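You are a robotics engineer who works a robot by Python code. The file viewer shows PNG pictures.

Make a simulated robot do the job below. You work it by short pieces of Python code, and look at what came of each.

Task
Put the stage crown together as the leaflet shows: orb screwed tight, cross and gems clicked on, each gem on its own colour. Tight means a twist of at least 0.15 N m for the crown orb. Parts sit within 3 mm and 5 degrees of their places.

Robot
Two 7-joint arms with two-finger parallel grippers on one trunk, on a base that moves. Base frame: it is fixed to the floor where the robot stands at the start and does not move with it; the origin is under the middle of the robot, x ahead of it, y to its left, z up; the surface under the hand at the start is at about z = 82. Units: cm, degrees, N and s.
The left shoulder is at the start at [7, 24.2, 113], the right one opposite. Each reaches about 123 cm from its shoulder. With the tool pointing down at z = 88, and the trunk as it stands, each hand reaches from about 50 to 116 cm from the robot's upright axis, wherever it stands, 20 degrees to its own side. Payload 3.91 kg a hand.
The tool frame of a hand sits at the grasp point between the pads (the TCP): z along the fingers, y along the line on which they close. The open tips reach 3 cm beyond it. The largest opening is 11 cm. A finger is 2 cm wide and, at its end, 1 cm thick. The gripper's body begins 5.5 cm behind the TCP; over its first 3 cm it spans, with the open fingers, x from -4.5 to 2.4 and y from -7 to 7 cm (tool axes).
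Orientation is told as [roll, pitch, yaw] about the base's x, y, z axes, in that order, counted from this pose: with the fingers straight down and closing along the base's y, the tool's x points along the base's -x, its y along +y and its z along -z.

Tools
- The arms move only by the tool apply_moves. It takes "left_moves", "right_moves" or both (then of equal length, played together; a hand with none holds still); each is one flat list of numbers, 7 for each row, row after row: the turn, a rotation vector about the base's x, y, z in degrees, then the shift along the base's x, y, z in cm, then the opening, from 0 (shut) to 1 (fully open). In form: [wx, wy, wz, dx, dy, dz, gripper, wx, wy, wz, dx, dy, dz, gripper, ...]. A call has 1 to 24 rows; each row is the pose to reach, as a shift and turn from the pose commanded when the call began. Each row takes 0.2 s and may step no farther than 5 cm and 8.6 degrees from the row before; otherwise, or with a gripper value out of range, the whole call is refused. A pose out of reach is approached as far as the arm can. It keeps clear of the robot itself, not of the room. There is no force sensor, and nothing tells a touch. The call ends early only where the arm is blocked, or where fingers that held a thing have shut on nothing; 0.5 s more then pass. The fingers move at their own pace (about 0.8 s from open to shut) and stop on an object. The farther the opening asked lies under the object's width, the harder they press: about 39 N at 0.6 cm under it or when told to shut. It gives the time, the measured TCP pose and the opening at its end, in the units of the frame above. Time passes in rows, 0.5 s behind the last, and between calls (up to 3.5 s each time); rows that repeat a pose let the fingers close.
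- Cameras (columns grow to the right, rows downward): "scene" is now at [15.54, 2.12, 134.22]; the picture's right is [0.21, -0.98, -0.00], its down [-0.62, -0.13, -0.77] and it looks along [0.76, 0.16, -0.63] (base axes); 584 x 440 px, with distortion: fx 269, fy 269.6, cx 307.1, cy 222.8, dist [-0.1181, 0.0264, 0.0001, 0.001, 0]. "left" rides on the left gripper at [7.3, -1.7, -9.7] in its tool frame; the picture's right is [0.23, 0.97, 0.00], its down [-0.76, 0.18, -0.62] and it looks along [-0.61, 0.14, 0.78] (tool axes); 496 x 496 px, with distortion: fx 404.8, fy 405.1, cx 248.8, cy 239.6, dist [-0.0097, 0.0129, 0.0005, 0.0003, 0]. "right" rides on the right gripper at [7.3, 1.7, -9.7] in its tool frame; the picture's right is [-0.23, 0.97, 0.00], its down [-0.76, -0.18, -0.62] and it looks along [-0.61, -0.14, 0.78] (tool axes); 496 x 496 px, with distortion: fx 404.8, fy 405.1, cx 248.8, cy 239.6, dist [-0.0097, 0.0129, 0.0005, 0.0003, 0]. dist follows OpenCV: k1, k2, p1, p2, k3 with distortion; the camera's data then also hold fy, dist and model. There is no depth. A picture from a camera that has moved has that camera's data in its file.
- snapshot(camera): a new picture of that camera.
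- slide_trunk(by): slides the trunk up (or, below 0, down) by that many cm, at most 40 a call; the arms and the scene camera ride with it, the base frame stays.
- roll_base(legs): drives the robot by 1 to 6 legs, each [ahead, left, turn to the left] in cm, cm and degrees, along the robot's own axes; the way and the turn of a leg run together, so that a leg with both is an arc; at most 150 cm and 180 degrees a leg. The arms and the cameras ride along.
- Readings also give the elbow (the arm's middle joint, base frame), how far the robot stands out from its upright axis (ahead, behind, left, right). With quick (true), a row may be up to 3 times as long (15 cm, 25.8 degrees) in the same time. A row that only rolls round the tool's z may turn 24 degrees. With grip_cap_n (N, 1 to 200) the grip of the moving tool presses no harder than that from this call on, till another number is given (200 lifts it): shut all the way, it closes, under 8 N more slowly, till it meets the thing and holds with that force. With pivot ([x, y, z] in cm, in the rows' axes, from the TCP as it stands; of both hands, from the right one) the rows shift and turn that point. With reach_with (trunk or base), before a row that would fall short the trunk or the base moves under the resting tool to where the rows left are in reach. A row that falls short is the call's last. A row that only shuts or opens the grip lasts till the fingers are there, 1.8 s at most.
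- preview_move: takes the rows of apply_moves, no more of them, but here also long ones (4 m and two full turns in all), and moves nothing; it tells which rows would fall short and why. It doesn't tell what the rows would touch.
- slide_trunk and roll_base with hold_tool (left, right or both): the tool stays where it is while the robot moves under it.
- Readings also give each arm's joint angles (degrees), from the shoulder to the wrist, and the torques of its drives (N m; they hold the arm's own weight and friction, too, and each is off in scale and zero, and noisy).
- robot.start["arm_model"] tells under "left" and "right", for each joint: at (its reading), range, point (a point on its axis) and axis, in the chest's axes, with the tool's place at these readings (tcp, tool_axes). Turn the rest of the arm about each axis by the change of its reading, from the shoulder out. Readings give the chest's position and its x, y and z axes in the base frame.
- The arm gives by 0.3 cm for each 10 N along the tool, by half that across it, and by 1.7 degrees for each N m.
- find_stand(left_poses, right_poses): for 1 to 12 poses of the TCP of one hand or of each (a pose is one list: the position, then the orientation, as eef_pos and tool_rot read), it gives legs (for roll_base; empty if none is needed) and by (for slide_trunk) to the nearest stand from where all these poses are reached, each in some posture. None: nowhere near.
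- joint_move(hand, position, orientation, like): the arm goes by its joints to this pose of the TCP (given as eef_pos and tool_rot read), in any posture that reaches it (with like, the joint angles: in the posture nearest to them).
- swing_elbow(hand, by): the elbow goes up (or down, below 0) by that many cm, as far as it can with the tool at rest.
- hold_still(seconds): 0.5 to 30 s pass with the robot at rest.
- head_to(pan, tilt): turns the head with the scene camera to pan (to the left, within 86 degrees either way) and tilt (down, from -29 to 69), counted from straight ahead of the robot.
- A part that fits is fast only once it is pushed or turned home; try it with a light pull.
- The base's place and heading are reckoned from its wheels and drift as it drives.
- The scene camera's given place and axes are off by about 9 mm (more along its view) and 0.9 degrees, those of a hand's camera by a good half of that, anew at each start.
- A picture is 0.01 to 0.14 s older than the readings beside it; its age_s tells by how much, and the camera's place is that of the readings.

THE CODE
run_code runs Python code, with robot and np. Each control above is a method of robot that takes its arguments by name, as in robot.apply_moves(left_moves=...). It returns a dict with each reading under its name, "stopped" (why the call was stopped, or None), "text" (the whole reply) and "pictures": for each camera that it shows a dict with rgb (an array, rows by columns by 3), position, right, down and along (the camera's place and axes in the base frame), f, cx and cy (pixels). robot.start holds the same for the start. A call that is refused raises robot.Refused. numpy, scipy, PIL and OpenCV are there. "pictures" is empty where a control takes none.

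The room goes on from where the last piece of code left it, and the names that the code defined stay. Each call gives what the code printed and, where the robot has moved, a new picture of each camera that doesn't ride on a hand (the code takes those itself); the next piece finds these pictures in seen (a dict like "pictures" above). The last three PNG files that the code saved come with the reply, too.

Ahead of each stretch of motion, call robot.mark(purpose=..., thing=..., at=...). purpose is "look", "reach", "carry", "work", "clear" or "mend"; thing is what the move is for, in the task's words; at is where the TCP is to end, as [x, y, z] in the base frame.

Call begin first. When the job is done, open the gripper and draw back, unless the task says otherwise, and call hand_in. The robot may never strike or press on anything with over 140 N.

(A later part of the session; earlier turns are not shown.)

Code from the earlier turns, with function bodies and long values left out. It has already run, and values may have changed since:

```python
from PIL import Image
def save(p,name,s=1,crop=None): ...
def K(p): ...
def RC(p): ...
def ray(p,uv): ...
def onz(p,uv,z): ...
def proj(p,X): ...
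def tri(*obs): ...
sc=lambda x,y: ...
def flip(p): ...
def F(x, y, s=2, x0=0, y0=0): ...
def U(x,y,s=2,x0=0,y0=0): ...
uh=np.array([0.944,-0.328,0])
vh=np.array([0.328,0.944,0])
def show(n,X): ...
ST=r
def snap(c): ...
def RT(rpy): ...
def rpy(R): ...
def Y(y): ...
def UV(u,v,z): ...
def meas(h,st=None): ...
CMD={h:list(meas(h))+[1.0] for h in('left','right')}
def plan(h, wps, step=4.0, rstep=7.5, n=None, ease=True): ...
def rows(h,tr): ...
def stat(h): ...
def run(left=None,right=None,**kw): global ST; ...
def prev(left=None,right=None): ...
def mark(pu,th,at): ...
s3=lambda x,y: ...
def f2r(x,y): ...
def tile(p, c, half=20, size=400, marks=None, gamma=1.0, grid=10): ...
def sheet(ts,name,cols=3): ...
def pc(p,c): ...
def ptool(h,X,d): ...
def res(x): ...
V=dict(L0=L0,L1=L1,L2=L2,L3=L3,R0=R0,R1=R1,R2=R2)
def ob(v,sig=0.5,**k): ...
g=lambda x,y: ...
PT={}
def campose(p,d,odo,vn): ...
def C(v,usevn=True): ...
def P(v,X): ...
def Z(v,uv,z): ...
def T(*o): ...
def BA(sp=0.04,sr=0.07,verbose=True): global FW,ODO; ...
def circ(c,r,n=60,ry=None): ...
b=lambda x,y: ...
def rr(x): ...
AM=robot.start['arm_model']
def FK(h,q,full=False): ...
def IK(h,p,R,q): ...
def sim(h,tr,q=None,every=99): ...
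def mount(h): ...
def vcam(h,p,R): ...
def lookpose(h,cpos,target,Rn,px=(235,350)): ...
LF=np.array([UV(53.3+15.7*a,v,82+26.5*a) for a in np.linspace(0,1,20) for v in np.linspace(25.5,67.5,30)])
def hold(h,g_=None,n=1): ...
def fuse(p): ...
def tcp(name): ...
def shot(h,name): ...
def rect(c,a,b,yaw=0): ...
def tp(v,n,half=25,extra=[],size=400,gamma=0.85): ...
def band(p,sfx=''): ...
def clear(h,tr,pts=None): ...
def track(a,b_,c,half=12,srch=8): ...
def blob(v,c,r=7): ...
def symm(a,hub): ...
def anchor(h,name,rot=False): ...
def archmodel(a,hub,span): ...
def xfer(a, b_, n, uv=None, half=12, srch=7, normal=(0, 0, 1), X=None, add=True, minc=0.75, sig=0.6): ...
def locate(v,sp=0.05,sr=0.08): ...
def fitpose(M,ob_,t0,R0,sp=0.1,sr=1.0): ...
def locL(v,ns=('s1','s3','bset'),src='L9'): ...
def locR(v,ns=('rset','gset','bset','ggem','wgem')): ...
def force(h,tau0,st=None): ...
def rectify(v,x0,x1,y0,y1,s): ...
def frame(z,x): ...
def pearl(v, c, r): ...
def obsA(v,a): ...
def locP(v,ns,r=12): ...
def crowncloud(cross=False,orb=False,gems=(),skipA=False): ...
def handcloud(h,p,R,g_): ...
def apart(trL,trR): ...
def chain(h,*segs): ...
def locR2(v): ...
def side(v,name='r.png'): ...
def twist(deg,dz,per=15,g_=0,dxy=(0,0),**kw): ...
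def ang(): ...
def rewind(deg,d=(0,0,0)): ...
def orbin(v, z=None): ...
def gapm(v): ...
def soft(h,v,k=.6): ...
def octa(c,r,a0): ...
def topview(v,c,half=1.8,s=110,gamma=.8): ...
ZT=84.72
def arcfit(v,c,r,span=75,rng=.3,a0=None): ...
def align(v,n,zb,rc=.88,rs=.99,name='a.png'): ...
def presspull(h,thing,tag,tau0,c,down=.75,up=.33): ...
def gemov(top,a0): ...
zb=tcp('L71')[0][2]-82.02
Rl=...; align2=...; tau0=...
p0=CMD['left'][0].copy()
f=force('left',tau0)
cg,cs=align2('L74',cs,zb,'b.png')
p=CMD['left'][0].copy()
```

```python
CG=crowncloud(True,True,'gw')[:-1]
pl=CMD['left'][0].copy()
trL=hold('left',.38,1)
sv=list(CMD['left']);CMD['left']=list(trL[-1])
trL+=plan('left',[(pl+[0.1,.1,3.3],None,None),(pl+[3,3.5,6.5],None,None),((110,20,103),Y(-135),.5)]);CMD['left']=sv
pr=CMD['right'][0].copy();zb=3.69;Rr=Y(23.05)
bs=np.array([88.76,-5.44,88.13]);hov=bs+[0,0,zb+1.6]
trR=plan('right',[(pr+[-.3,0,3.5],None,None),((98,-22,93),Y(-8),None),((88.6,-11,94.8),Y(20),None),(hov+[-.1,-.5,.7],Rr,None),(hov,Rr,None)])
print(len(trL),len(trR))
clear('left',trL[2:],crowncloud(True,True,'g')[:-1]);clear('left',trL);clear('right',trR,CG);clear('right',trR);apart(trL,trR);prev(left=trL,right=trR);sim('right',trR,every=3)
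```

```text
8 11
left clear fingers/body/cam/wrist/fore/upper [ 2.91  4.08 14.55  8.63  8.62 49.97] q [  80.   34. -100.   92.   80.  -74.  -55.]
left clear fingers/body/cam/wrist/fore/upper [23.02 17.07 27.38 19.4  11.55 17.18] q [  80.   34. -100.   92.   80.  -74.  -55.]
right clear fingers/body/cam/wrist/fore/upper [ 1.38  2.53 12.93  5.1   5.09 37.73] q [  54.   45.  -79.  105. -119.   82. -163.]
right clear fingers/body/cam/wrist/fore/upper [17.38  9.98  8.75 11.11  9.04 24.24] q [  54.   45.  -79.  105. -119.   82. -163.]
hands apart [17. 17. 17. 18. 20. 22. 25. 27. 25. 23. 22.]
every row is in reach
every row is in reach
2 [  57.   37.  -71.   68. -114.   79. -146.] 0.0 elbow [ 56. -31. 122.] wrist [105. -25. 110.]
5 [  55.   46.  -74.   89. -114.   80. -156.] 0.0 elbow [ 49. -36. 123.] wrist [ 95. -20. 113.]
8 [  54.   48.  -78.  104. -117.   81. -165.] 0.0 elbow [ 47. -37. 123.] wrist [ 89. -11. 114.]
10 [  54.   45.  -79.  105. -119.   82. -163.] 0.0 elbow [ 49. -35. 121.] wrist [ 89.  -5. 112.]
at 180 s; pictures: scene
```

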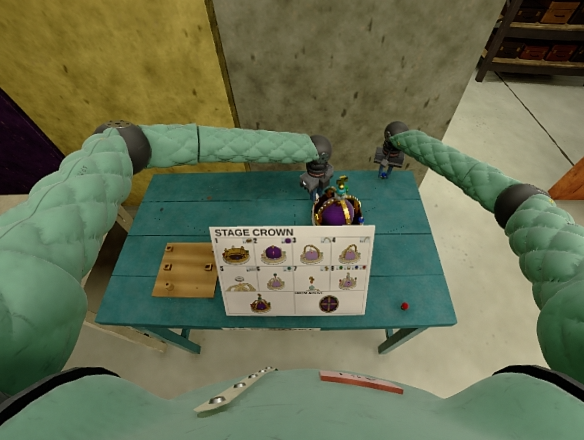

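```python
mark('clear','white gem',trL[-1][0])
run(left=trL[:1],grip_cap_n=200)
assert ST['left_finger_gap']>3.5
mark('carry','blue gem',hov)
run(left=trL[1:],right=trR)
shot('right','R61');shot('left','L77')
cg,cs=align2('R61',bs,zb)
sheet([Image.fromarray(flip(V[v])) for v in('L77','R61')],'b.png',2)
```

```text
left pos [102.25   6.25  92.62] rot [-0.1, -0.2, -156.8] gap 4.21 | cmd [102.06   6.58  92.63] [   0.      0.   -156.95] 
   q [74.2, 19.6, -103.8, 85.1, 75.5, -69.9, -67.5] tau [37.79, 0.8, 10.01, 1.82, 0.3, -0.15, -0.28] elb [96.77, 53.47, 130.4]
left pos [110.16  19.64 103.03] rot [0.2, -0.2, -134.9] gap 5.57 | cmd [110.  20. 103.] [   0.    0. -135.] 
   q [80.3, 34.5, -100.6, 93.5, 80.2, -74.1, -54.4] tau [37.45, 4.62, 10.89, 1.11, 0.22, -0.09, -0.25] elb [97.22, 66.97, 136.89]
right pos [88.93 -5.34 93.65] rot [0.1, 0.0, 23.0] gap 2.01 | cmd [88.76 -5.44 93.42] [ 0.    0.   23.05] 
   q [54.2, 45.1, -79.4, 105.5, -118.7, 81.9, -162.3] tau [37.07, 14.75, 14.39, 2.41, -0.67, -0.14, -0.06] elb [48.43, -34.67, 121.82]
R61 tcp [88.95 -5.34 93.62] [ 0.08  0.06 23.01]
L77 tcp [110.09  19.71 102.95] [   0.16   -0.19 -134.9 ]
collar [88.94 -5.34 89.93] [0.   0.   3.69] setting [88.64 -5.39 86.93] need [-0.3  -0.05 -1.8 ] 3.78 3.66
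at 183 s; pictures: scene, a.png, b.png
```

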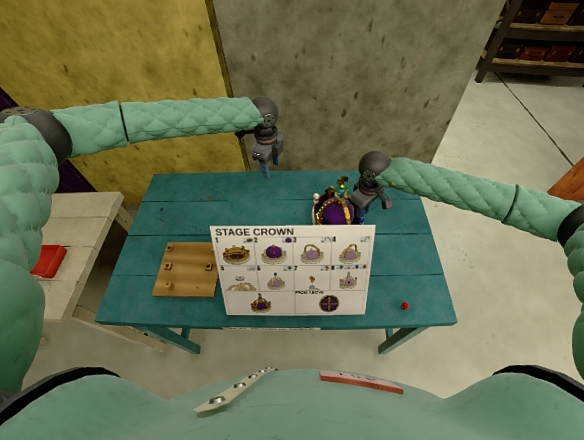

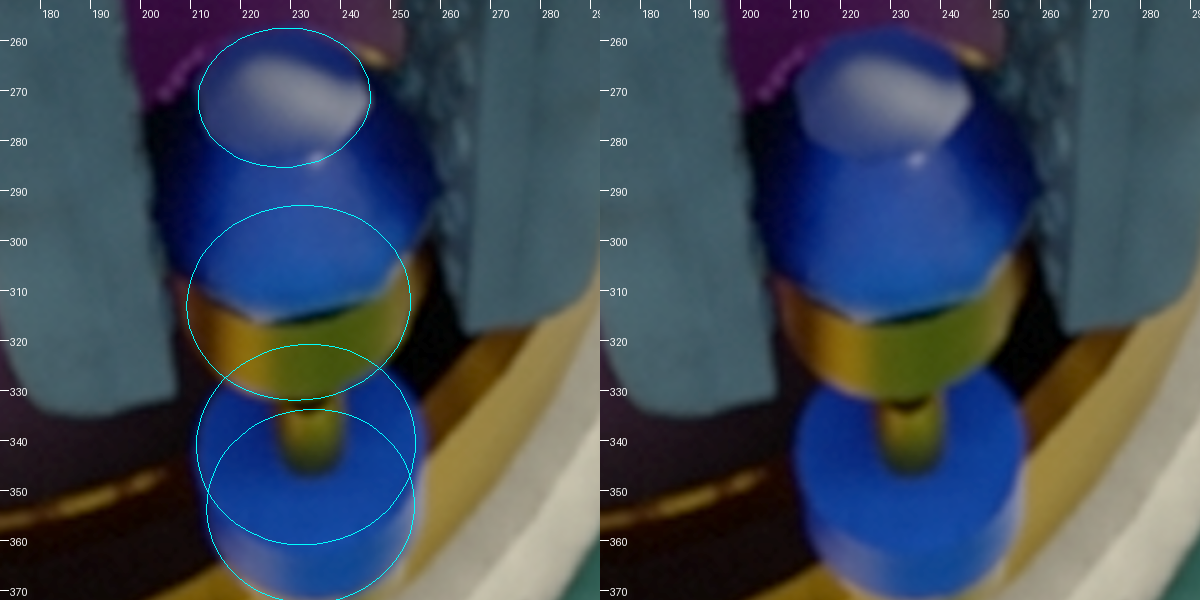

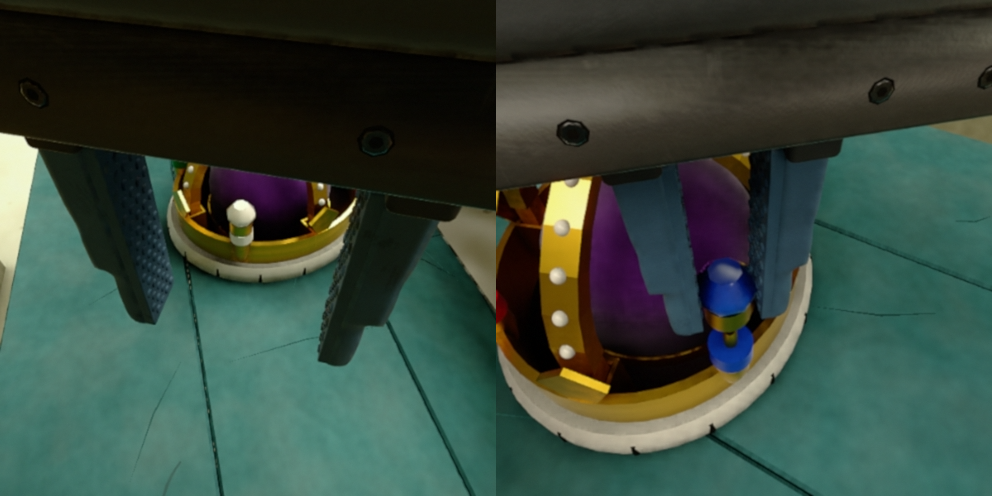

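```python
p=CMD['right'][0]+[-.31,-.09,-.55]
mark('carry','blue gem',bs+[0,0,zb])
run(right=[(p,Rr,0)])
shot('right','R62');cg,cs=align2('R62',cs,zb)
```

```text
right pos [88.56 -5.46 92.93] rot [0.1, 0.0, 23.0] gap 2.01 | cmd [88.45 -5.53 92.87] [ 0.    0.   23.05] 
   q [53.8, 45.4, -79.6, 105.7, -119.0, 81.4, -162.3] tau [36.81, 15.36, 13.67, 3.48, -0.38, -0.08, -0.06] elb [48.08, -34.51, 121.75]
R62 tcp [88.49 -5.44 93.06] [ 0.08  0.11 23.  ]
collar [88.48 -5.41 89.37] [-0.    0.03  3.69] setting [88.7  -5.41 86.93] need [ 0.22  0.   -1.24] 4.28 3.88
at 184 s; pictures: scene, a.png
```

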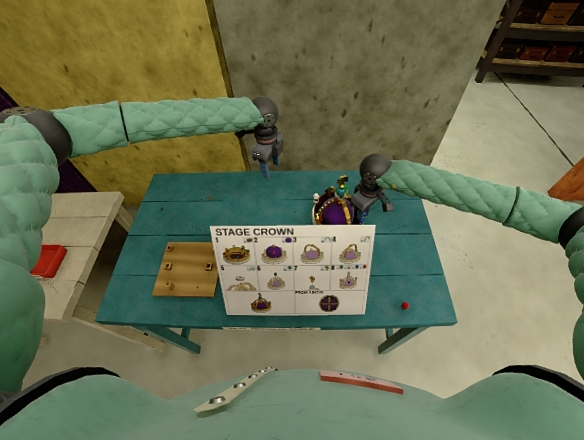

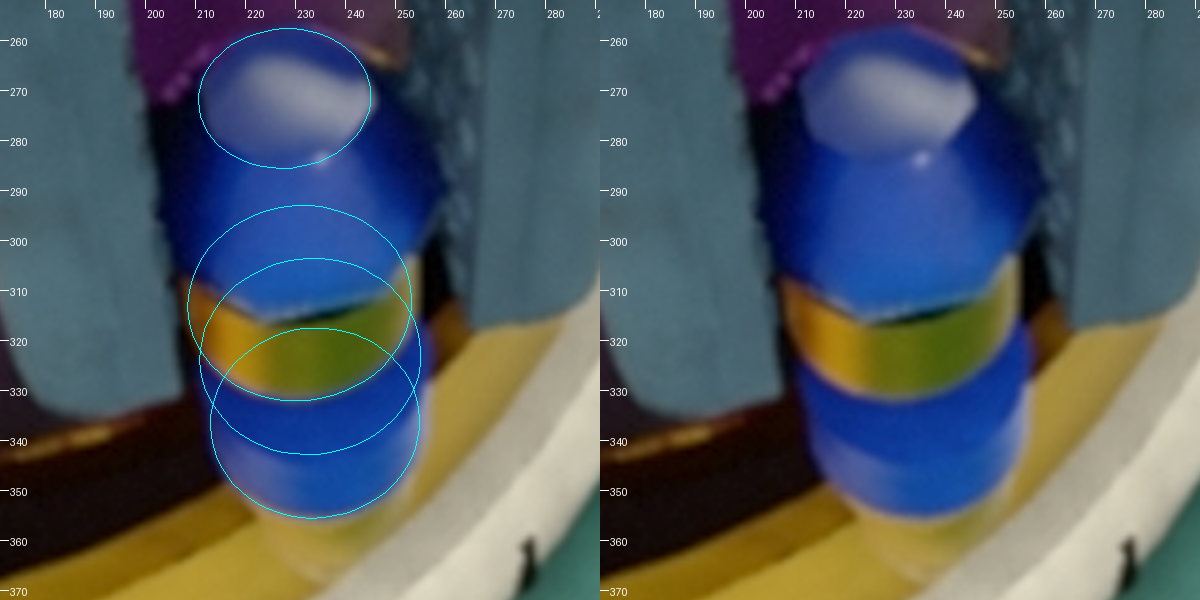

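```python
p=CMD['right'][0]+[.15,-.03,-.25]
run(right=[(p,Rr,0)])
shot('right','R63');cg,cs=align2('R63',cs,zb);tau0=ST['right_joint torques']
```

```text
right pos [88.64 -5.5  92.81] rot [0.1, 0.0, 23.0] gap 2.01 | cmd [88.6  -5.56 92.62] [ 0.    0.   23.05] 
   q [53.8, 45.2, -79.7, 105.3, -119.0, 81.2, -162.4] tau [37.2, 15.31, 14.2, 2.89, -0.62, -0.04, -0.13] elb [48.36, -34.62, 121.92]
R63 tcp [88.61 -5.53 92.81] [ 0.1   0.07 22.98]
collar [88.6  -5.51 89.12] [0.   0.02 3.69] setting [88.65 -5.42 86.93] need [ 0.05  0.09 -0.99] 4.08 3.83
at 184 s; pictures: scene, a.png
```

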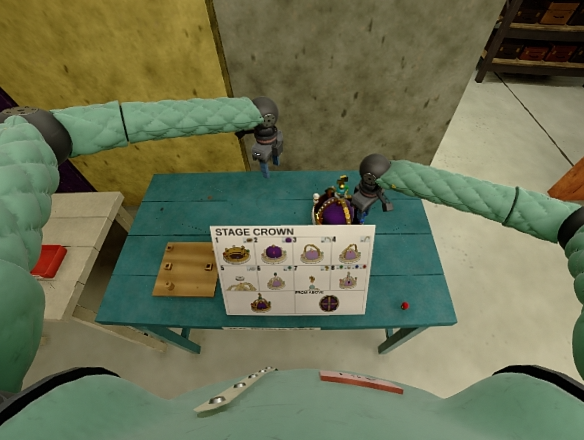

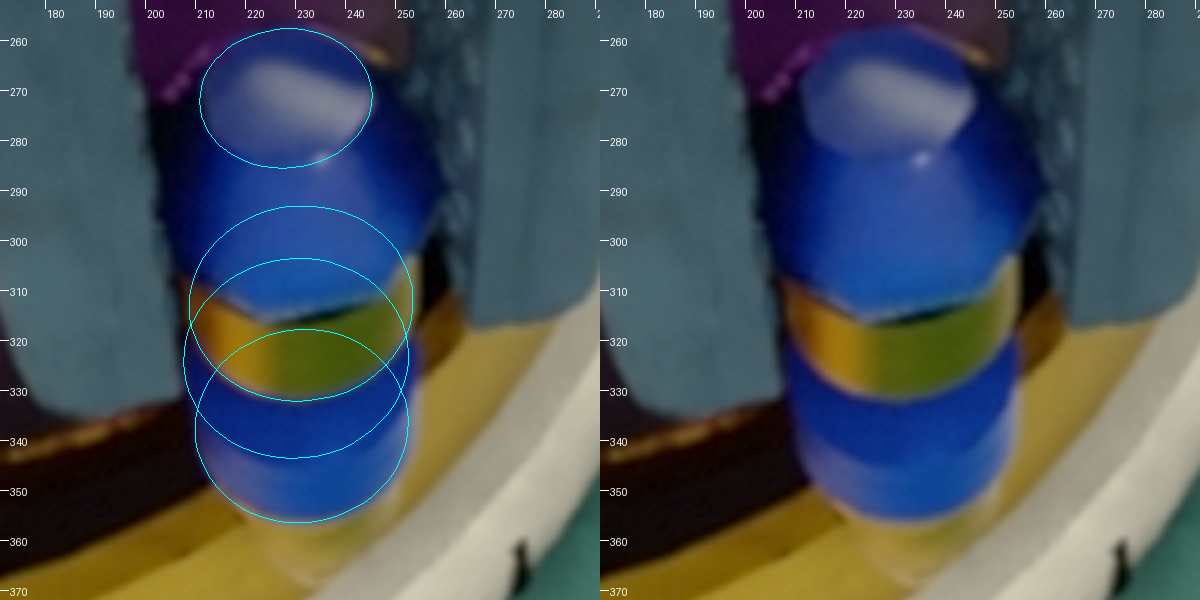

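```python
p=CMD['right'][0]+[0,.04,0]
run(right=[(p-[0,0,d],Rr,0) for d in(.3,.65,1.0)])
shot('right','R64');print(force('right',tau0));cg,cs=align2('R64',cs,zb)
```

```text
right pos [88.56 -5.56 91.95] rot [0.1, 0.4, 23.1] gap 2.01 | cmd [88.6  -5.52 91.62] [ 0.    0.   23.05] 
   q [53.4, 44.9, -80.0, 104.5, -119.2, 80.8, -162.7] tau [35.23, 13.56, 12.94, 0.3, -1.21, -0.96, -0.26] elb [48.45, -34.49, 121.66]
R64 tcp [88.57 -5.5  92.02] [ 0.15  0.33 23.1 ]
[-5.26 -0.52  7.68]
collar [88.54 -5.46 88.33] [-0.02  0.04  3.69] setting [88.74 -5.4  86.93] need [ 0.2   0.06 -0.2 ] 3.81 3.85
at 185 s; pictures: scene, a.png
```

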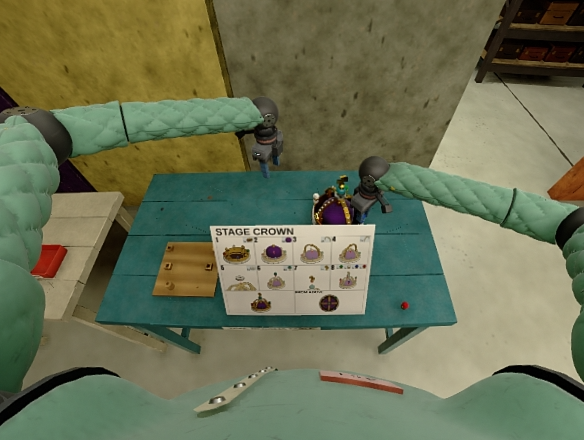

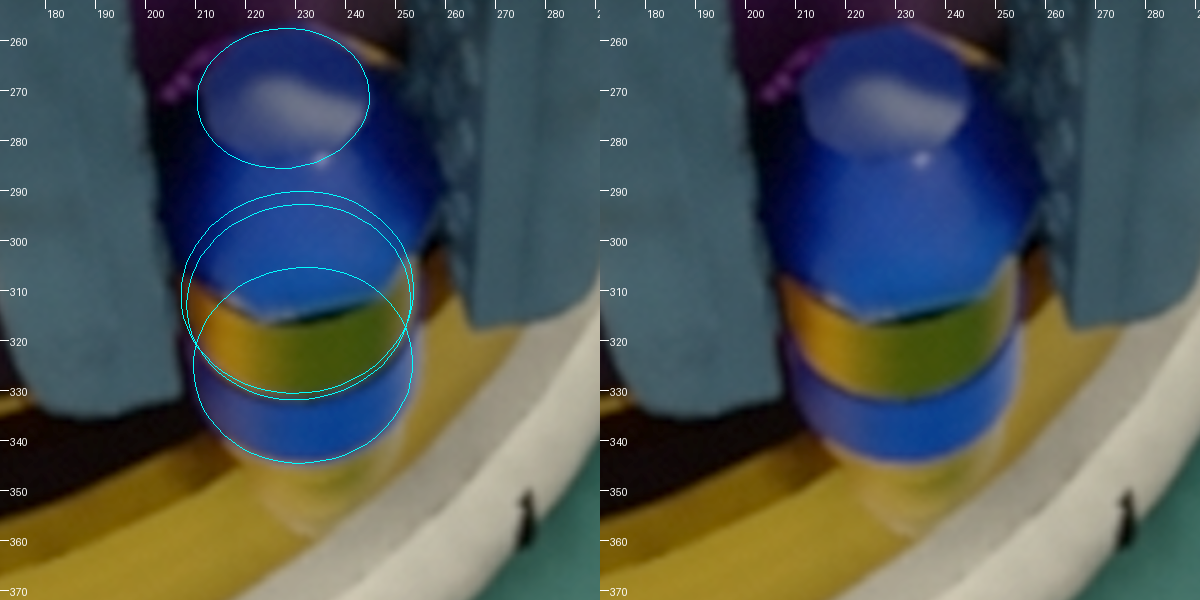

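```python
p0=CMD['right'][0]+[-.05,0,.1]
mark('work','blue gem',p0)
run(right=[(p0-[0,0,d],Rr,0) for d in(.5,.85)]);print(force('right',tau0));shot('right','R65')
run(right=[(p0-[0,0,.35],Rr,0),(p0+[0,0,.1],Rr,0)]);print(force('right',tau0));shot('right','R66')
print(track('R64','R65',(231,342),14),track('R65','R66',(231,342),14))
sheet([tile(V[v],(230,320),45,480,gamma=.8) for v in('R64','R65','R66')],'a.png',3)
```

```text
right pos [88.55 -5.55 91.95] rot [0.0, 0.3, 23.1] gap 2.01 | cmd [88.55 -5.52 90.87] [ 0.    0.   23.05] 
   q [53.4, 44.8, -80.0, 104.3, -119.3, 80.7, -162.8] tau [26.82, 8.83, 6.34, -1.14, -0.83, -1.7, -0.11] elb [48.45, -34.49, 121.66]
[-6.91 -4.94 22.07]
R65 tcp [88.56 -5.49 92.02] [ 0.04  0.25 23.09]
right pos [88.55 -5.55 91.95] rot [0.0, 0.3, 23.1] gap 2.01 | cmd [88.55 -5.52 91.82] [ 0.    0.   23.05] 
   q [52.9, 44.9, -79.3, 104.6, -119.6, 81.1, -162.8] tau [35.97, 12.2, 13.03, 4.36, -0.16, -0.87, -0.06] elb [48.23, -34.48, 121.06]
[-1.2  -4.15  2.16]
R66 tcp [88.56 -5.49 92.02] [ 0.06  0.25 23.08]
(array([0.01, 0.09]), np.float32(0.99875987)) (array([ 0.08, -0.04]), np.float32(0.99914294))
at 186 s; pictures: scene, a.png
```

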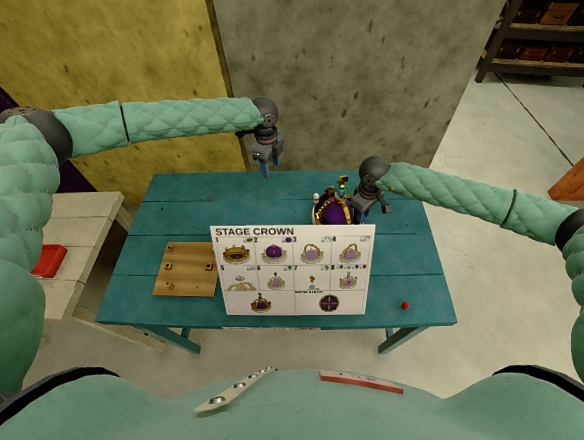

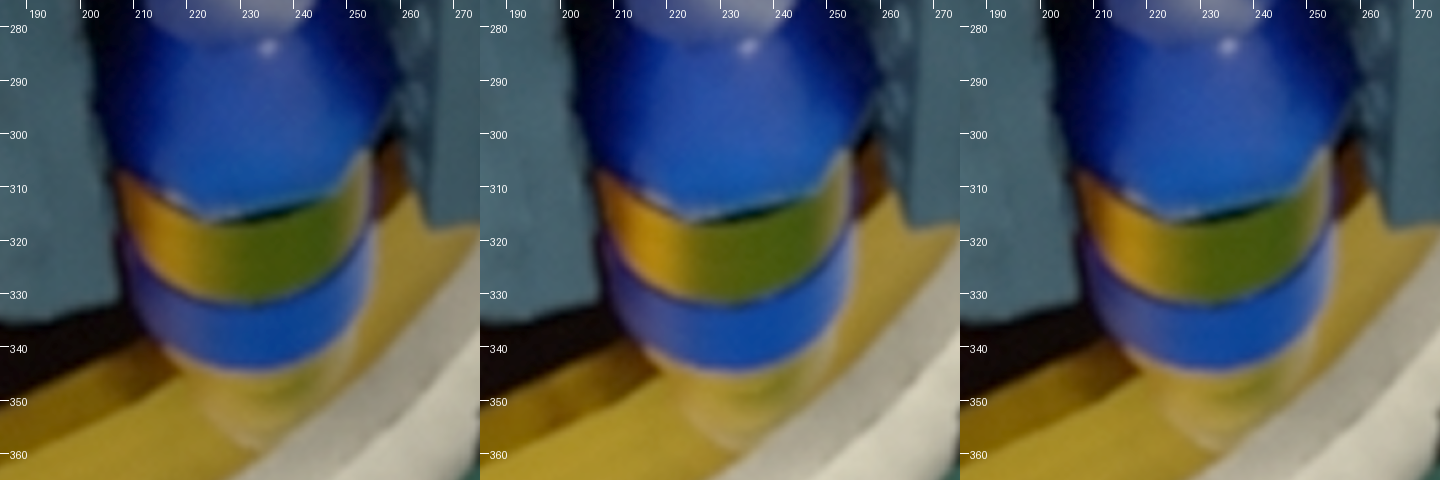

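```python
p1=CMD['right'][0].copy()
mark('work','blue gem',p1+[0,0,.5])
run(right=hold('right',0,1),grip_cap_n=1);shot('right','R67')
run(right=[(p1+[0,0,d],Rr,0) for d in(.25,.55)]);print(force('right',tau0));shot('right','R68')
print('gem',track('R67','R68',(230,305),14),'setting',track('R67','R68',(231,348),10))
print([k for k in V if k[:2] in('L7','L6')])
sheet([tile(V[v],(230,320),45,480,gamma=.8) for v in('R66','R67','R68')]+[tile(V['L76'],(240,345),45,480,gamma=.8)],'a.png',2)
```

```text
right pos [88.55 -5.55 91.94] rot [-0.1, 0.1, 23.0] gap 2.1 | cmd [88.55 -5.52 91.82] [ 0.    0.   23.05] 
   q [52.8, 44.9, -79.3, 104.8, -119.7, 81.2, -162.6] tau [35.03, 12.0, 12.31, 4.89, -0.05, -0.29, -0.02] elb [48.19, -34.43, 121.0]
R67 tcp [88.55 -5.54 91.97] [-0.02  0.24 22.91]
right pos [88.6  -5.28 92.36] rot [0.1, -0.3, 23.0] gap 2.13 | cmd [88.55 -5.52 92.37] [ 0.    0.   23.05] 
   q [52.9, 45.1, -79.1, 105.3, -119.8, 81.1, -162.3] tau [38.92, 13.78, 15.69, 4.33, -0.52, -0.2, -0.2] elb [47.78, -34.46, 121.02]
[-0.17 -1.25 -3.34]
R68 tcp [88.56 -5.34 92.35] [ 0.07 -0.23 22.89]
gem (array([0.5 , 6.68]), np.float32(0.989069)) setting (array([0.31, 5.92]), np.float32(0.99647146))
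['L6', 'L7', 'L60', 'L61', 'L62', 'L63', 'L64a', 'L64b', 'L64c', 'L65', 'L66', 'L67a', 'L67b', 'L68', 'L69', 'L70', 'L71', 'L72', 'L73', 'L74', 'L75a', 'L75b', 'L76', 'L77']
at 188 s; pictures: scene, a.png
```

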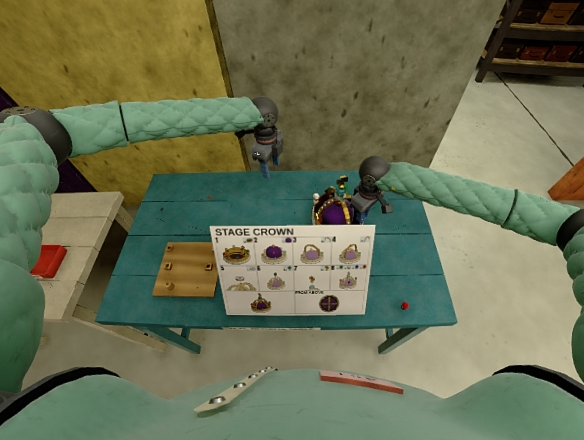

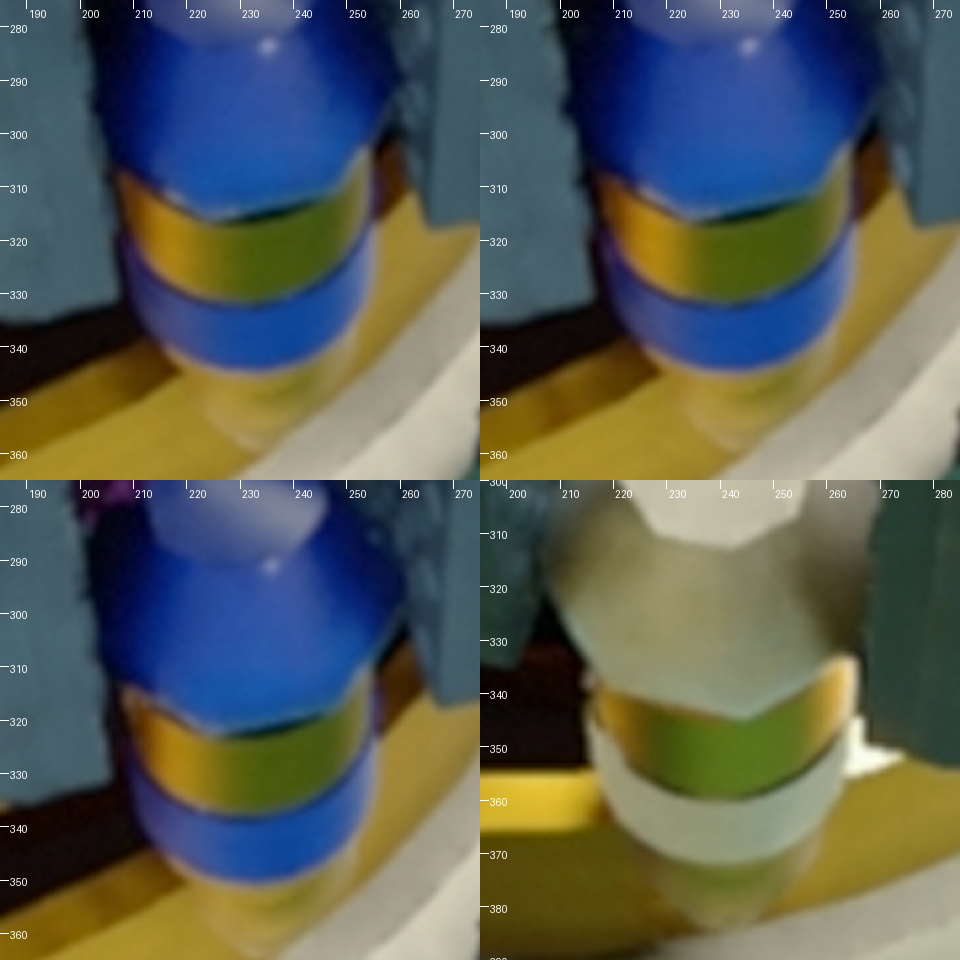

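```python
V['S10']=S=snap('scene')
im=S['rgb'].astype(float);sub=im[296:316,395:415];w=np.clip(sub[...,0]-sub[...,1]-10,0,None);yy,xx=np.mgrid[296:316,395:415];uv=np.array([(w*xx).sum(),(w*yy).sum()])/w.sum();print(uv,onz(S,uv,83.8))
# check of the scene camera's offset on the known white gem
sub=im[186:200,310:323];print(onz(S,(316,193),90.0),PT['wset'])
Image.fromarray(S['rgb'][170:320,290:440]).resize((900,900),Image.BICUBIC).save('a.png')
rg=onz(S,uv,83.8)
pr=CMD['right'][0].copy()
sv=list(CMD['right']);CMD['right'][2]=.38
trR=plan('right',[(pr+[-.1,0,3.2],None,None),(pr+[-3,-4.5,5.2],Y(21),None),((76,-19,98),Y(5),.42),((61,-16,96.5),Y(-16),None),((rg[0],rg[1]-.3,91.5),Y(-25),None)]);CMD['right']=sv
print(len(trR));CG=crowncloud(True,True,'gw')[:-1]
clear('right',trR,CG);clear('right',trR);prev(right=trR);q=sim('right',trR,every=3)
print(AM['right']['range'])
```

```text
[405.09 305.15] [57.23 -5.7  83.8 ]
[102.97   6.59  90.  ] [102.23   6.46  88.14]
14
right clear fingers/body/cam/wrist/fore/upper [ 1.51  3.43 13.33  6.22  6.21 50.2 ] q [  34.   69.  -80.  134. -135.   74. -104.]
right clear fingers/body/cam/wrist/fore/upper [ 8.54  5.8   8.27 11.26  9.39 34.  ] q [  34.   69.  -80.  134. -135.   74. -104.]
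every row is in reach
2 [  54.   52.  -77.  110. -116.   83. -163.] 0.0 elbow [ 44. -38. 125.] wrist [ 85. -11. 117.]
5 [  50.   64.  -75.  115. -114.   78. -155.] 0.0 elbow [ 34. -41. 129.] wrist [ 77. -19. 117.]
8 [  43.   74.  -76.  126. -119.   73. -135.] 0.0 elbow [ 25. -43. 132.] wrist [ 65. -18. 116.]
11 [  37.   75.  -78.  133. -128.   71. -116.] 0.0 elbow [ 23. -42. 132.] wrist [ 58. -12. 114.]
13 [  34.   69.  -80.  134. -135.   74. -104.] 0.0 elbow [ 25. -41. 127.] wrist [ 57.  -6. 110.]
[[-66.0, 170.0], [-23.0, 147.0], [-147.0, 147.0], [2.0, 144.0], [-164.0, 164.0], [-115.0, 115.0], [-172.0, 172.0]]
at 188 s; pictures: scene, a.png
```

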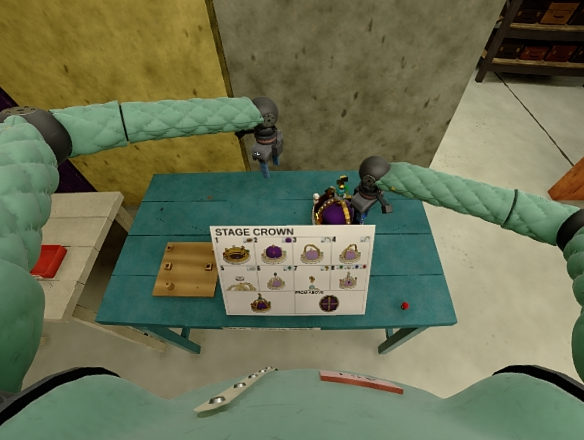

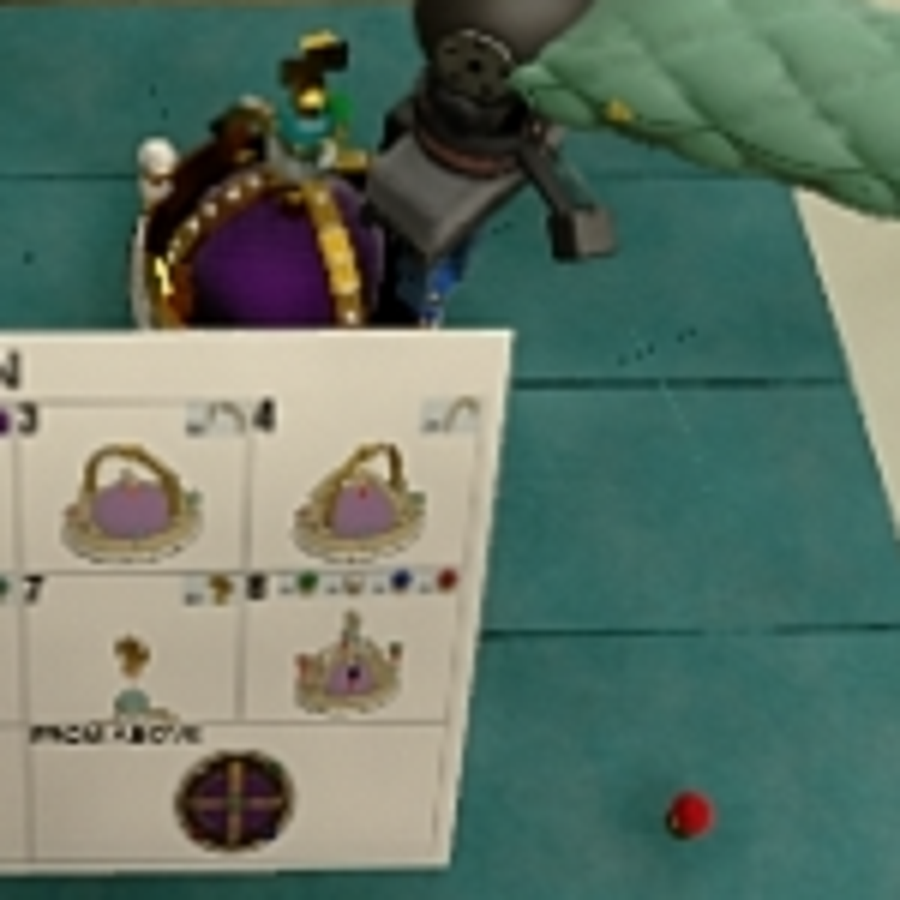

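```python
mark('clear','blue gem',pr+[-3,-4.5,5.2])
run(right=hold('right',.38,1),grip_cap_n=200)
assert ST['right_finger_gap']>3.5
rg=np.array([56.5,-6.1,ZT])
trR=plan('right',[(pr+[-.1,0,3.2],None,None),(pr+[-3,-4.5,5.2],Y(21),None),((76,-19,98),Y(5),.42),((61,-16.5,96),Y(-16),None),(rg+[0,0,6.3],Y(-25),None)])
clear('right',trR)
mark('reach','red gem',rg+[0,0,1.1])
run(right=trR);shot('right','R69')
sheet([Image.fromarray(flip(V['R69'])).resize((600,600)),tp('R69',rg,45,size=600)],'a.png',2)
```

```text
right pos [88.58 -5.32 92.49] rot [0.1, -0.2, 23.0] gap 4.22 | cmd [88.55 -5.52 92.37] [ 0.    0.   23.05] 
   q [53.0, 45.1, -79.1, 105.3, -119.6, 81.2, -162.3] tau [36.87, 14.85, 14.16, 2.92, -0.62, -0.03, -0.15] elb [47.78, -34.46, 121.02]
right clear fingers/body/cam/wrist/fore/upper [ 8.9   6.14  8.26 11.27  9.4  34.01] q [  33.   70.  -81.  134. -136.   73. -104.]
right pos [56.36 -5.7  91.16] rot [0.0, 0.2, -25.1] gap 4.5 | cmd [56.5  -6.1  91.02] [  0.   0. -25.] 
   q [31.7, 69.7, -79.4, 135.3, -136.7, 74.0, -103.7] tau [17.29, 30.03, 8.12, 6.81, -0.7, -0.13, -0.24] elb [23.82, -40.61, 127.05]
R69 tcp [56.39 -5.72 91.13] [  0.08   0.22 -25.13]
R69 [56.5  -6.1  84.72] [239.39 336.21]
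at 192 s; pictures: scene, a.png
```

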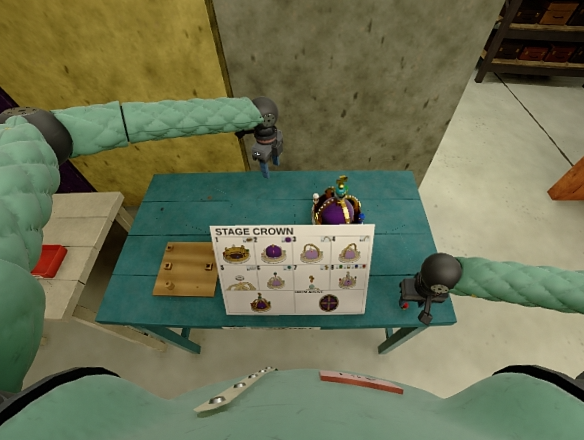

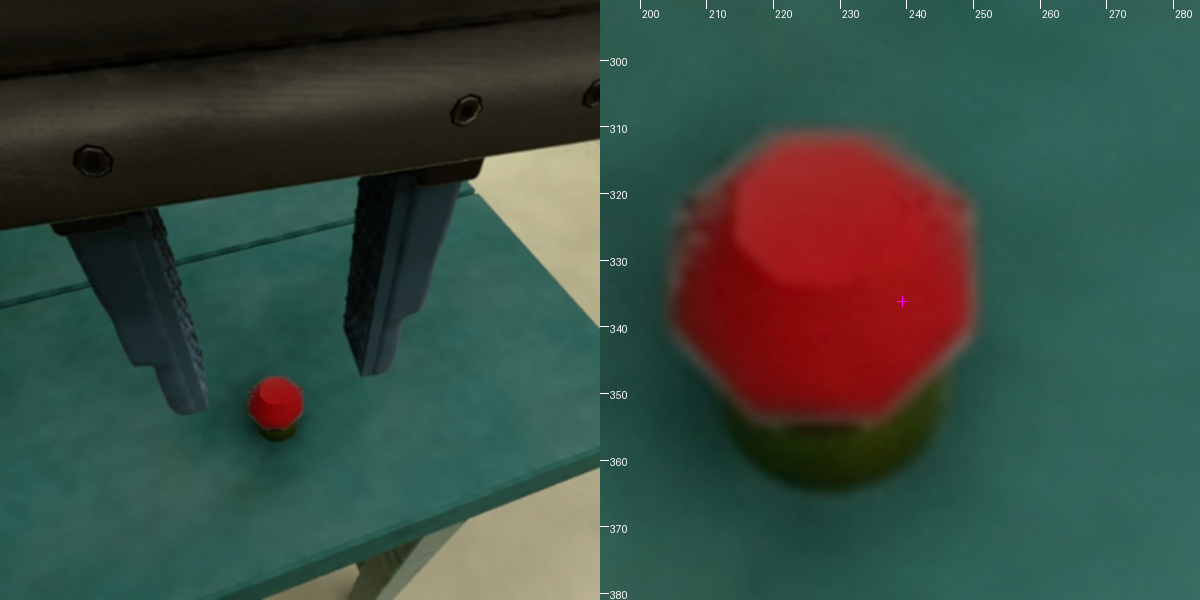

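```python
top=Z('R69',(227,322.3),ZT);print(top)
vs=np.array([Z('R69',uv,ZT-.8) for uv in[(204.3,340),(216.7,353.7),(236.5,353.7),(250.2,339.3),(249.6,321.5),(205.5,321.5)]])
c=vs[[1,2,3,4,5,0]][:, :2];cen=(c[0]+c[3])/2*0+( (vs[0]+vs[4])/2+(vs[3]+vs[5])/2)[:2]/2
d=vs[:,:2]-cen;print(cen,np.linalg.norm(d,axis=1),np.degrees(np.arctan2(d[:,1],d[:,0]))%45)
a0=np.mean(np.degrees(np.arctan2(d[:,1],d[:,0]))%45)
sheet([tp('R69',top,45,gemov(top,a0),size=600),topview('R69',top,s=167)],'a.png',2)
```

```text
[57.41 -6.08 84.72]
[57.42 -6.07] [1.17 1.26 1.26 1.17 1.15 1.17] [31.54 30.64 27.58 28.45 30.91 27.45]
R69 [57.41 -6.08 84.72] [227.  322.3]
at 192 s; pictures: a.png
```

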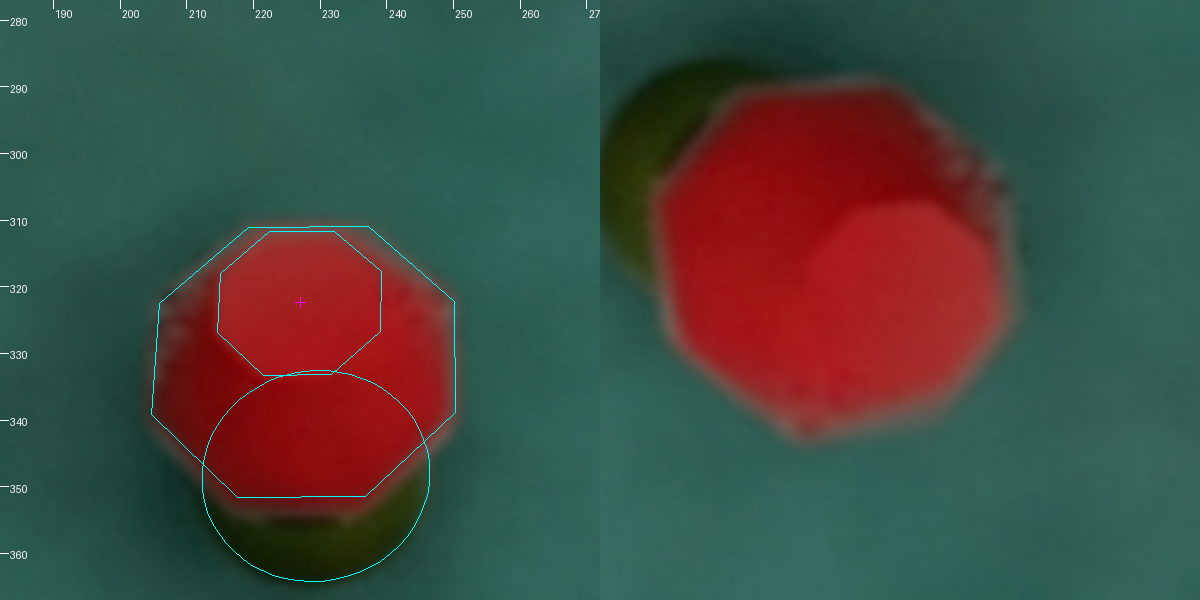

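```python
soft('right','R69',.6) if False else None
off=tcp('R69')[0]-CMD['right'][0];print(off)
Rr=Y(-38.1);tg=top+[0,0,1.08]
trR=plan('right',[(top+[0,0,4.2]-.6*off,Y(-35),None),(tg-.6*off,Rr,None)],step=2.5)
clear('right',trR);prev(right=trR)
mark('reach','red gem',tg)
run(right=trR);shot('right','R70')
t,R=tcp('R70');print(R.T@(top-t))
sheet([tp('R70',top,75,gemov(top,a0)+[t+R@[0,0,1.1]],size=700)],'a.png',1)
```

```text
[-0.11  0.38  0.11]
right clear fingers/body/cam/wrist/fore/upper [ 8.53  5.43 10.95  9.49  9.48 45.43] q [  29.   66.  -79.  128. -138.   71.  -93.]
every row is in reach
right pos [57.48 -6.16 85.97] rot [-0.1, 0.1, -37.9] gap 4.5 | cmd [57.47 -6.31 85.74] [  0.    0.  -38.1] 
   q [29.7, 66.6, -80.0, 129.4, -139.0, 71.3, -92.1] tau [16.53, 29.95, 8.04, 5.66, -0.68, -0.03, -0.1] elb [25.02, -39.59, 123.95]
R70 tcp [57.47 -6.13 85.92] [ -0.07   0.16 -38.01]
[ 0.08 -0.    1.2 ]
R70 [57.41 -6.08 84.72] [229.77 276.2 ]
at 193 s; pictures: scene, a.png
```

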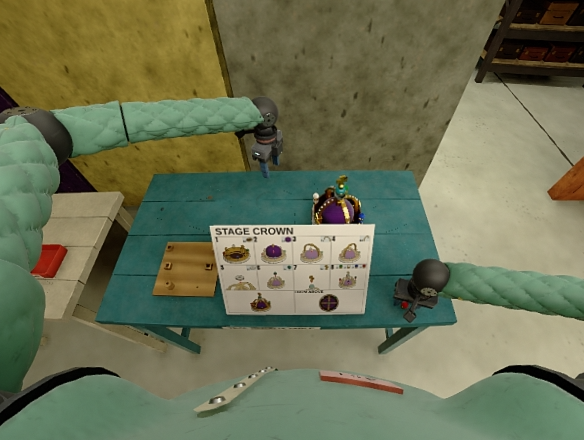

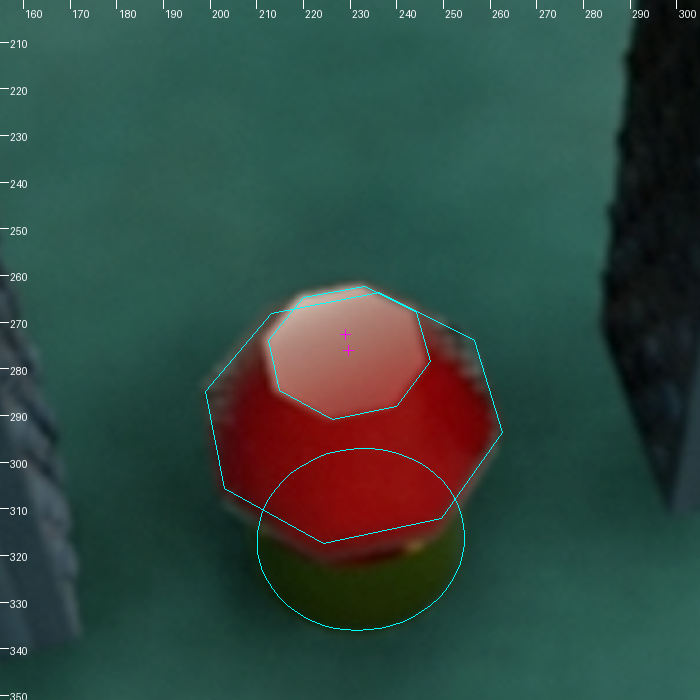

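```python
run(right=hold('right',0,1));shot('right','R71')
t,R=tcp('R71');zb=t[2]-82.02;print(zb)
sheet([tp('R71',top,75,gemov(top,a0),size=600)],'a.png',1)
CG=crowncloud(True,True,'gwb')[:-1]
rs=np.array([88.6,6.3,88.13]);hov=rs+[0,0,zb+1.4];pr=CMD['right'][0].copy()
uvz=np.c_[LF[:,:2]@uh[:2],LF[:,:2]@vh[:2],LF[:,2]];print(uvz.min(0),uvz.max(0))
for yw in(-21.95,-66.95):
    Rr=Y(yw)
    trR=plan('right',[(pr+[0.2,-.3,3],None,None),(UV(66,9,93),Y(-38+(yw+38)*.4),None),(UV(78,14,96),Y(-38+(yw+38)*.85),None),(UV(80,25,96.5),Rr,None),(UV(80.3,32,96),Rr,None),(hov+[-.2,0,1.2],Rr,None),(hov,Rr,None)])
    print(yw,len(trR));clear('right',trR,CG);clear('right',trR);clear('right',trR+[(hov-[0,0,1.5],Rr,0)]);sim('right',trR,every=4)
    apart([CMD['left']],trR)
```

```text
right pos [57.48 -6.21 85.95] rot [0.1, 0.2, -38.0] gap 2.01 | cmd [57.47 -6.31 85.74] [  0.    0.  -38.1] 
   q [29.6, 66.8, -79.9, 129.4, -139.0, 71.0, -92.2] tau [16.79, 28.3, 7.39, 6.43, -0.62, -0.21, -0.11] elb [24.7, -39.48, 124.03]
R71 tcp [57.52 -6.2  85.92] [  0.11   0.16 -38.1 ]
3.9004116336445804
R71 [57.41 -6.08 84.72] [229.71 278.18]
[53.3 25.5 82. ] [ 69.   67.5 108.5]
-21.95 14
right clear fingers/body/cam/wrist/fore/upper [ 1.38  2.54 13.25  5.13  5.13 40.11] q [  50.   36.  -77.  106. -124.   88. -110.]
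right clear fingers/body/cam/wrist/fore/upper [10.84  5.96 -0.06  6.99  1.86 27.22] q [  50.   36.  -77.  106. -124.   88. -110.]
right clear fingers/body/cam/wrist/fore/upper [10.84  5.96 -0.06  6.83  1.14 27.01] q [  49.   35.  -77.  105. -125.   87. -110.]
3 [  39.   69.  -76.  126. -125.   74. -108.] 0.0 elbow [ 27. -41. 128.] wrist [ 65. -13. 112.]
7 [  48.   56.  -73.  114. -119.   82. -119.] 0.0 elbow [ 38. -39. 124.] wrist [ 79. -12. 115.]
11 [  50.   41.  -76.  111. -122.   89. -110.] 0.0 elbow [ 50. -32. 118.] wrist [ 86.   3. 115.]
13 [  50.   36.  -77.  106. -124.   88. -110.] 0.0 elbow [ 53. -29. 116.] wrist [ 89.   6. 112.]
hands apart [45. 45. 44. 43. 40. 37. 34. 32. 28. 24. 20. 17. 13. 12.]
-66.95 14
right clear fingers/body/cam/wrist/fore/upper [ 1.38  1.55 10.84  5.13  5.12 39.35] q [  46.   35.  -72.  106. -126.   91.  -66.]
right clear fingers/body/cam/wrist/fore/upper [10.84  4.18  3.17  6.99  1.17 26.75] q [  46.   35.  -72.  106. -126.   91.  -66.]
right clear fingers/body/cam/wrist/fore/upper [10.84  4.18  3.17  6.83  0.49 26.61] q [  46.   35.  -73.  105. -127.   90.  -67.]
3 [  37.   68.  -73.  126. -125.   75.  -91.] 0.0 elbow [ 27. -41. 127.] wrist [ 65. -13. 112.]
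7 [  44.   56.  -69.  114. -120.   84.  -81.] 0.0 elbow [ 38. -39. 122.] wrist [ 79. -12. 115.]
11 [  47.   40.  -71.  111. -124.   91.  -67.] 0.0 elbow [ 49. -31. 116.] wrist [ 86.   3. 115.]
13 [  46.   35.  -72.  106. -126.   91.  -66.] 0.0 elbow [ 52. -28. 114.] wrist [ 89.   6. 112.]
hands apart [45. 45. 45. 44. 41. 38. 35. 32. 29. 25. 21. 17. 14. 13.]
at 194 s; pictures: scene, a.png
```

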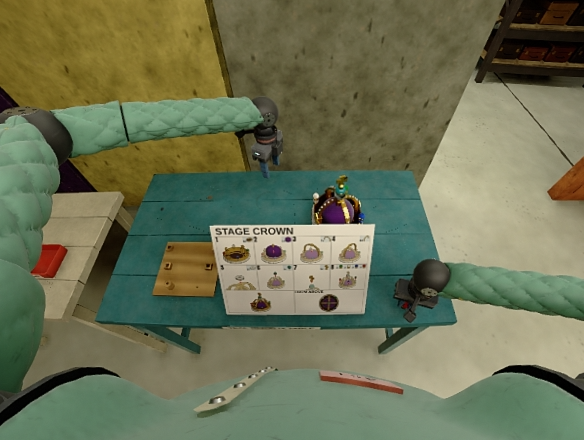

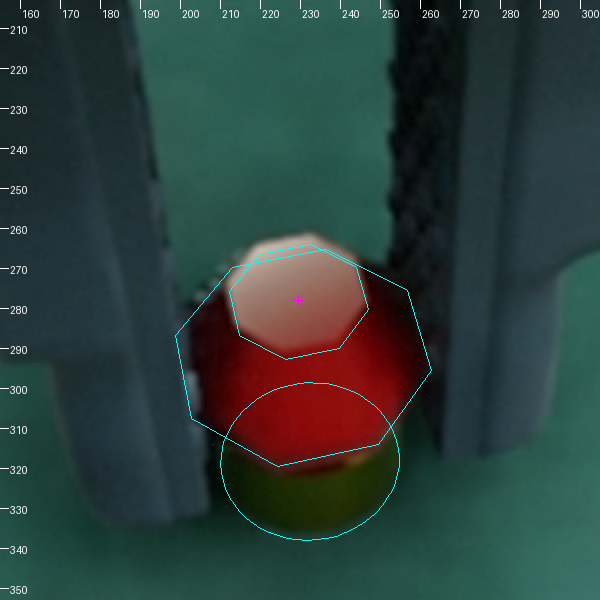

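```python
Rr=Y(-66.95)
trR=plan('right',[(pr+[0.2,-.3,3],None,None),(UV(66,9,93),Y(-48),None),(UV(77.5,13.5,95.6),Y(-62),None),(UV(79,23,96),Rr,None),(UV(79.5,30.5,95.8),Rr,None),(hov+[-.5,.1,1.1],Rr,None),(hov,Rr,None)],step=3.6)
for r_ in trR[6:]:
    g=r_[0]-[0,0,zb];print(round(r_[0][:2]@uh[:2],1),round(r_[0][:2]@vh[:2],1),r_[0][2].round(1),'gem',np.linalg.norm(CG-g,axis=1).min().round(1));clear('right',[r_],CG);clear('right',[r_])
prev(right=trR)
```

```text
74.9 12.4 95.2 gem 14.8
right clear fingers/body/cam/wrist/fore/upper [13.27 13.08 19.13 19.48 19.47 61.77] q [  41.   60.  -68.  118. -121.   82.  -85.]
right clear fingers/body/cam/wrist/fore/upper [14.41 10.36  3.84  9.5   9.49 42.64] q [  41.   60.  -68.  118. -121.   82.  -85.]
77.6 13.5 95.6 gem 12.2
right clear fingers/body/cam/wrist/fore/upper [10.78 11.88 16.87 17.26 17.25 59.76] q [  42.   57.  -67.  115. -120.   84.  -82.]
right clear fingers/body/cam/wrist/fore/upper [15.09 11.92  3.57  9.94  9.94 41.36] q [  42.   57.  -67.  115. -120.   84.  -82.]
78.7 16.1 95.8 gem 9.6
right clear fingers/body/cam/wrist/fore/upper [ 8.31 10.49 15.15 14.98 14.97 57.38] q [  43.   54.  -67.  114. -121.   85.  -79.]
right clear fingers/body/cam/wrist/fore/upper [14.15 11.02  2.8   8.93  8.93 39.83] q [  43.   54.  -67.  114. -121.   85.  -79.]
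78.9 20.2 96.0 gem 7.0
right clear fingers/body/cam/wrist/fore/upper [ 5.71  7.96 13.39 12.48 12.47 53.87] q [  43.   50.  -67.  114. -122.   88.  -75.]
right clear fingers/body/cam/wrist/fore/upper [11.76  8.13  2.65  6.94  6.86 37.6 ] q [  43.   50.  -67.  114. -122.   88.  -75.]
79.1 24.1 96.0 gem 5.8
right clear fingers/body/cam/wrist/fore/upper [ 4.56  5.27 11.94 10.67 10.66 50.23] q [  43.   46.  -67.  114. -124.   90.  -71.]
right clear fingers/body/cam/wrist/fore/upper [10.67  5.35  2.98  6.09  5.18 35.24] q [  43.   46.  -67.  114. -124.   90.  -71.]
79.2 27.6 95.9 gem 3.7
right clear fingers/body/cam/wrist/fore/upper [ 2.44  3.19 11.65  9.57  9.56 46.84] q [  44.   43.  -68.  113. -125.   92.  -69.]
right clear fingers/body/cam/wrist/fore/upper [10.7   3.31  3.15  6.08  3.68 32.84] q [  44.   43.  -68.  113. -125.   92.  -69.]
79.6 31.1 95.8 gem 3.0
right clear fingers/body/cam/wrist/fore/upper [ 1.92  1.77 11.88  8.35  8.34 43.47] q [  44.   39.  -69.  112. -125.   93.  -67.]
right clear fingers/body/cam/wrist/fore/upper [11.14  3.63  3.56  6.33  2.47 30.26] q [  44.   39.  -69.  112. -125.   93.  -67.]
80.8 34.7 94.8 gem 2.1
right clear fingers/body/cam/wrist/fore/upper [ 2.8   1.88 12.27  6.69  6.68 39.75] q [  45.   35.  -70.  109. -126.   93.  -66.]
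right clear fingers/body/cam/wrist/fore/upper [12.57  4.77  4.93  6.93  1.23 27.17] q [  45.   35.  -70.  109. -126.   93.  -66.]
81.6 35.0 93.4 gem 0.5
right clear fingers/body/cam/wrist/fore/upper [ 1.38  1.58 11.72  5.13  5.12 38.97] q [  45.   34.  -70.  106. -127.   92.  -67.]
right clear fingers/body/cam/wrist/fore/upper [14.01  5.71  6.25  7.19  0.79 26.52] q [  45.   34.  -70.  106. -127.   92.  -67.]
every row is in reach
at 194 s; pictures: scene
```

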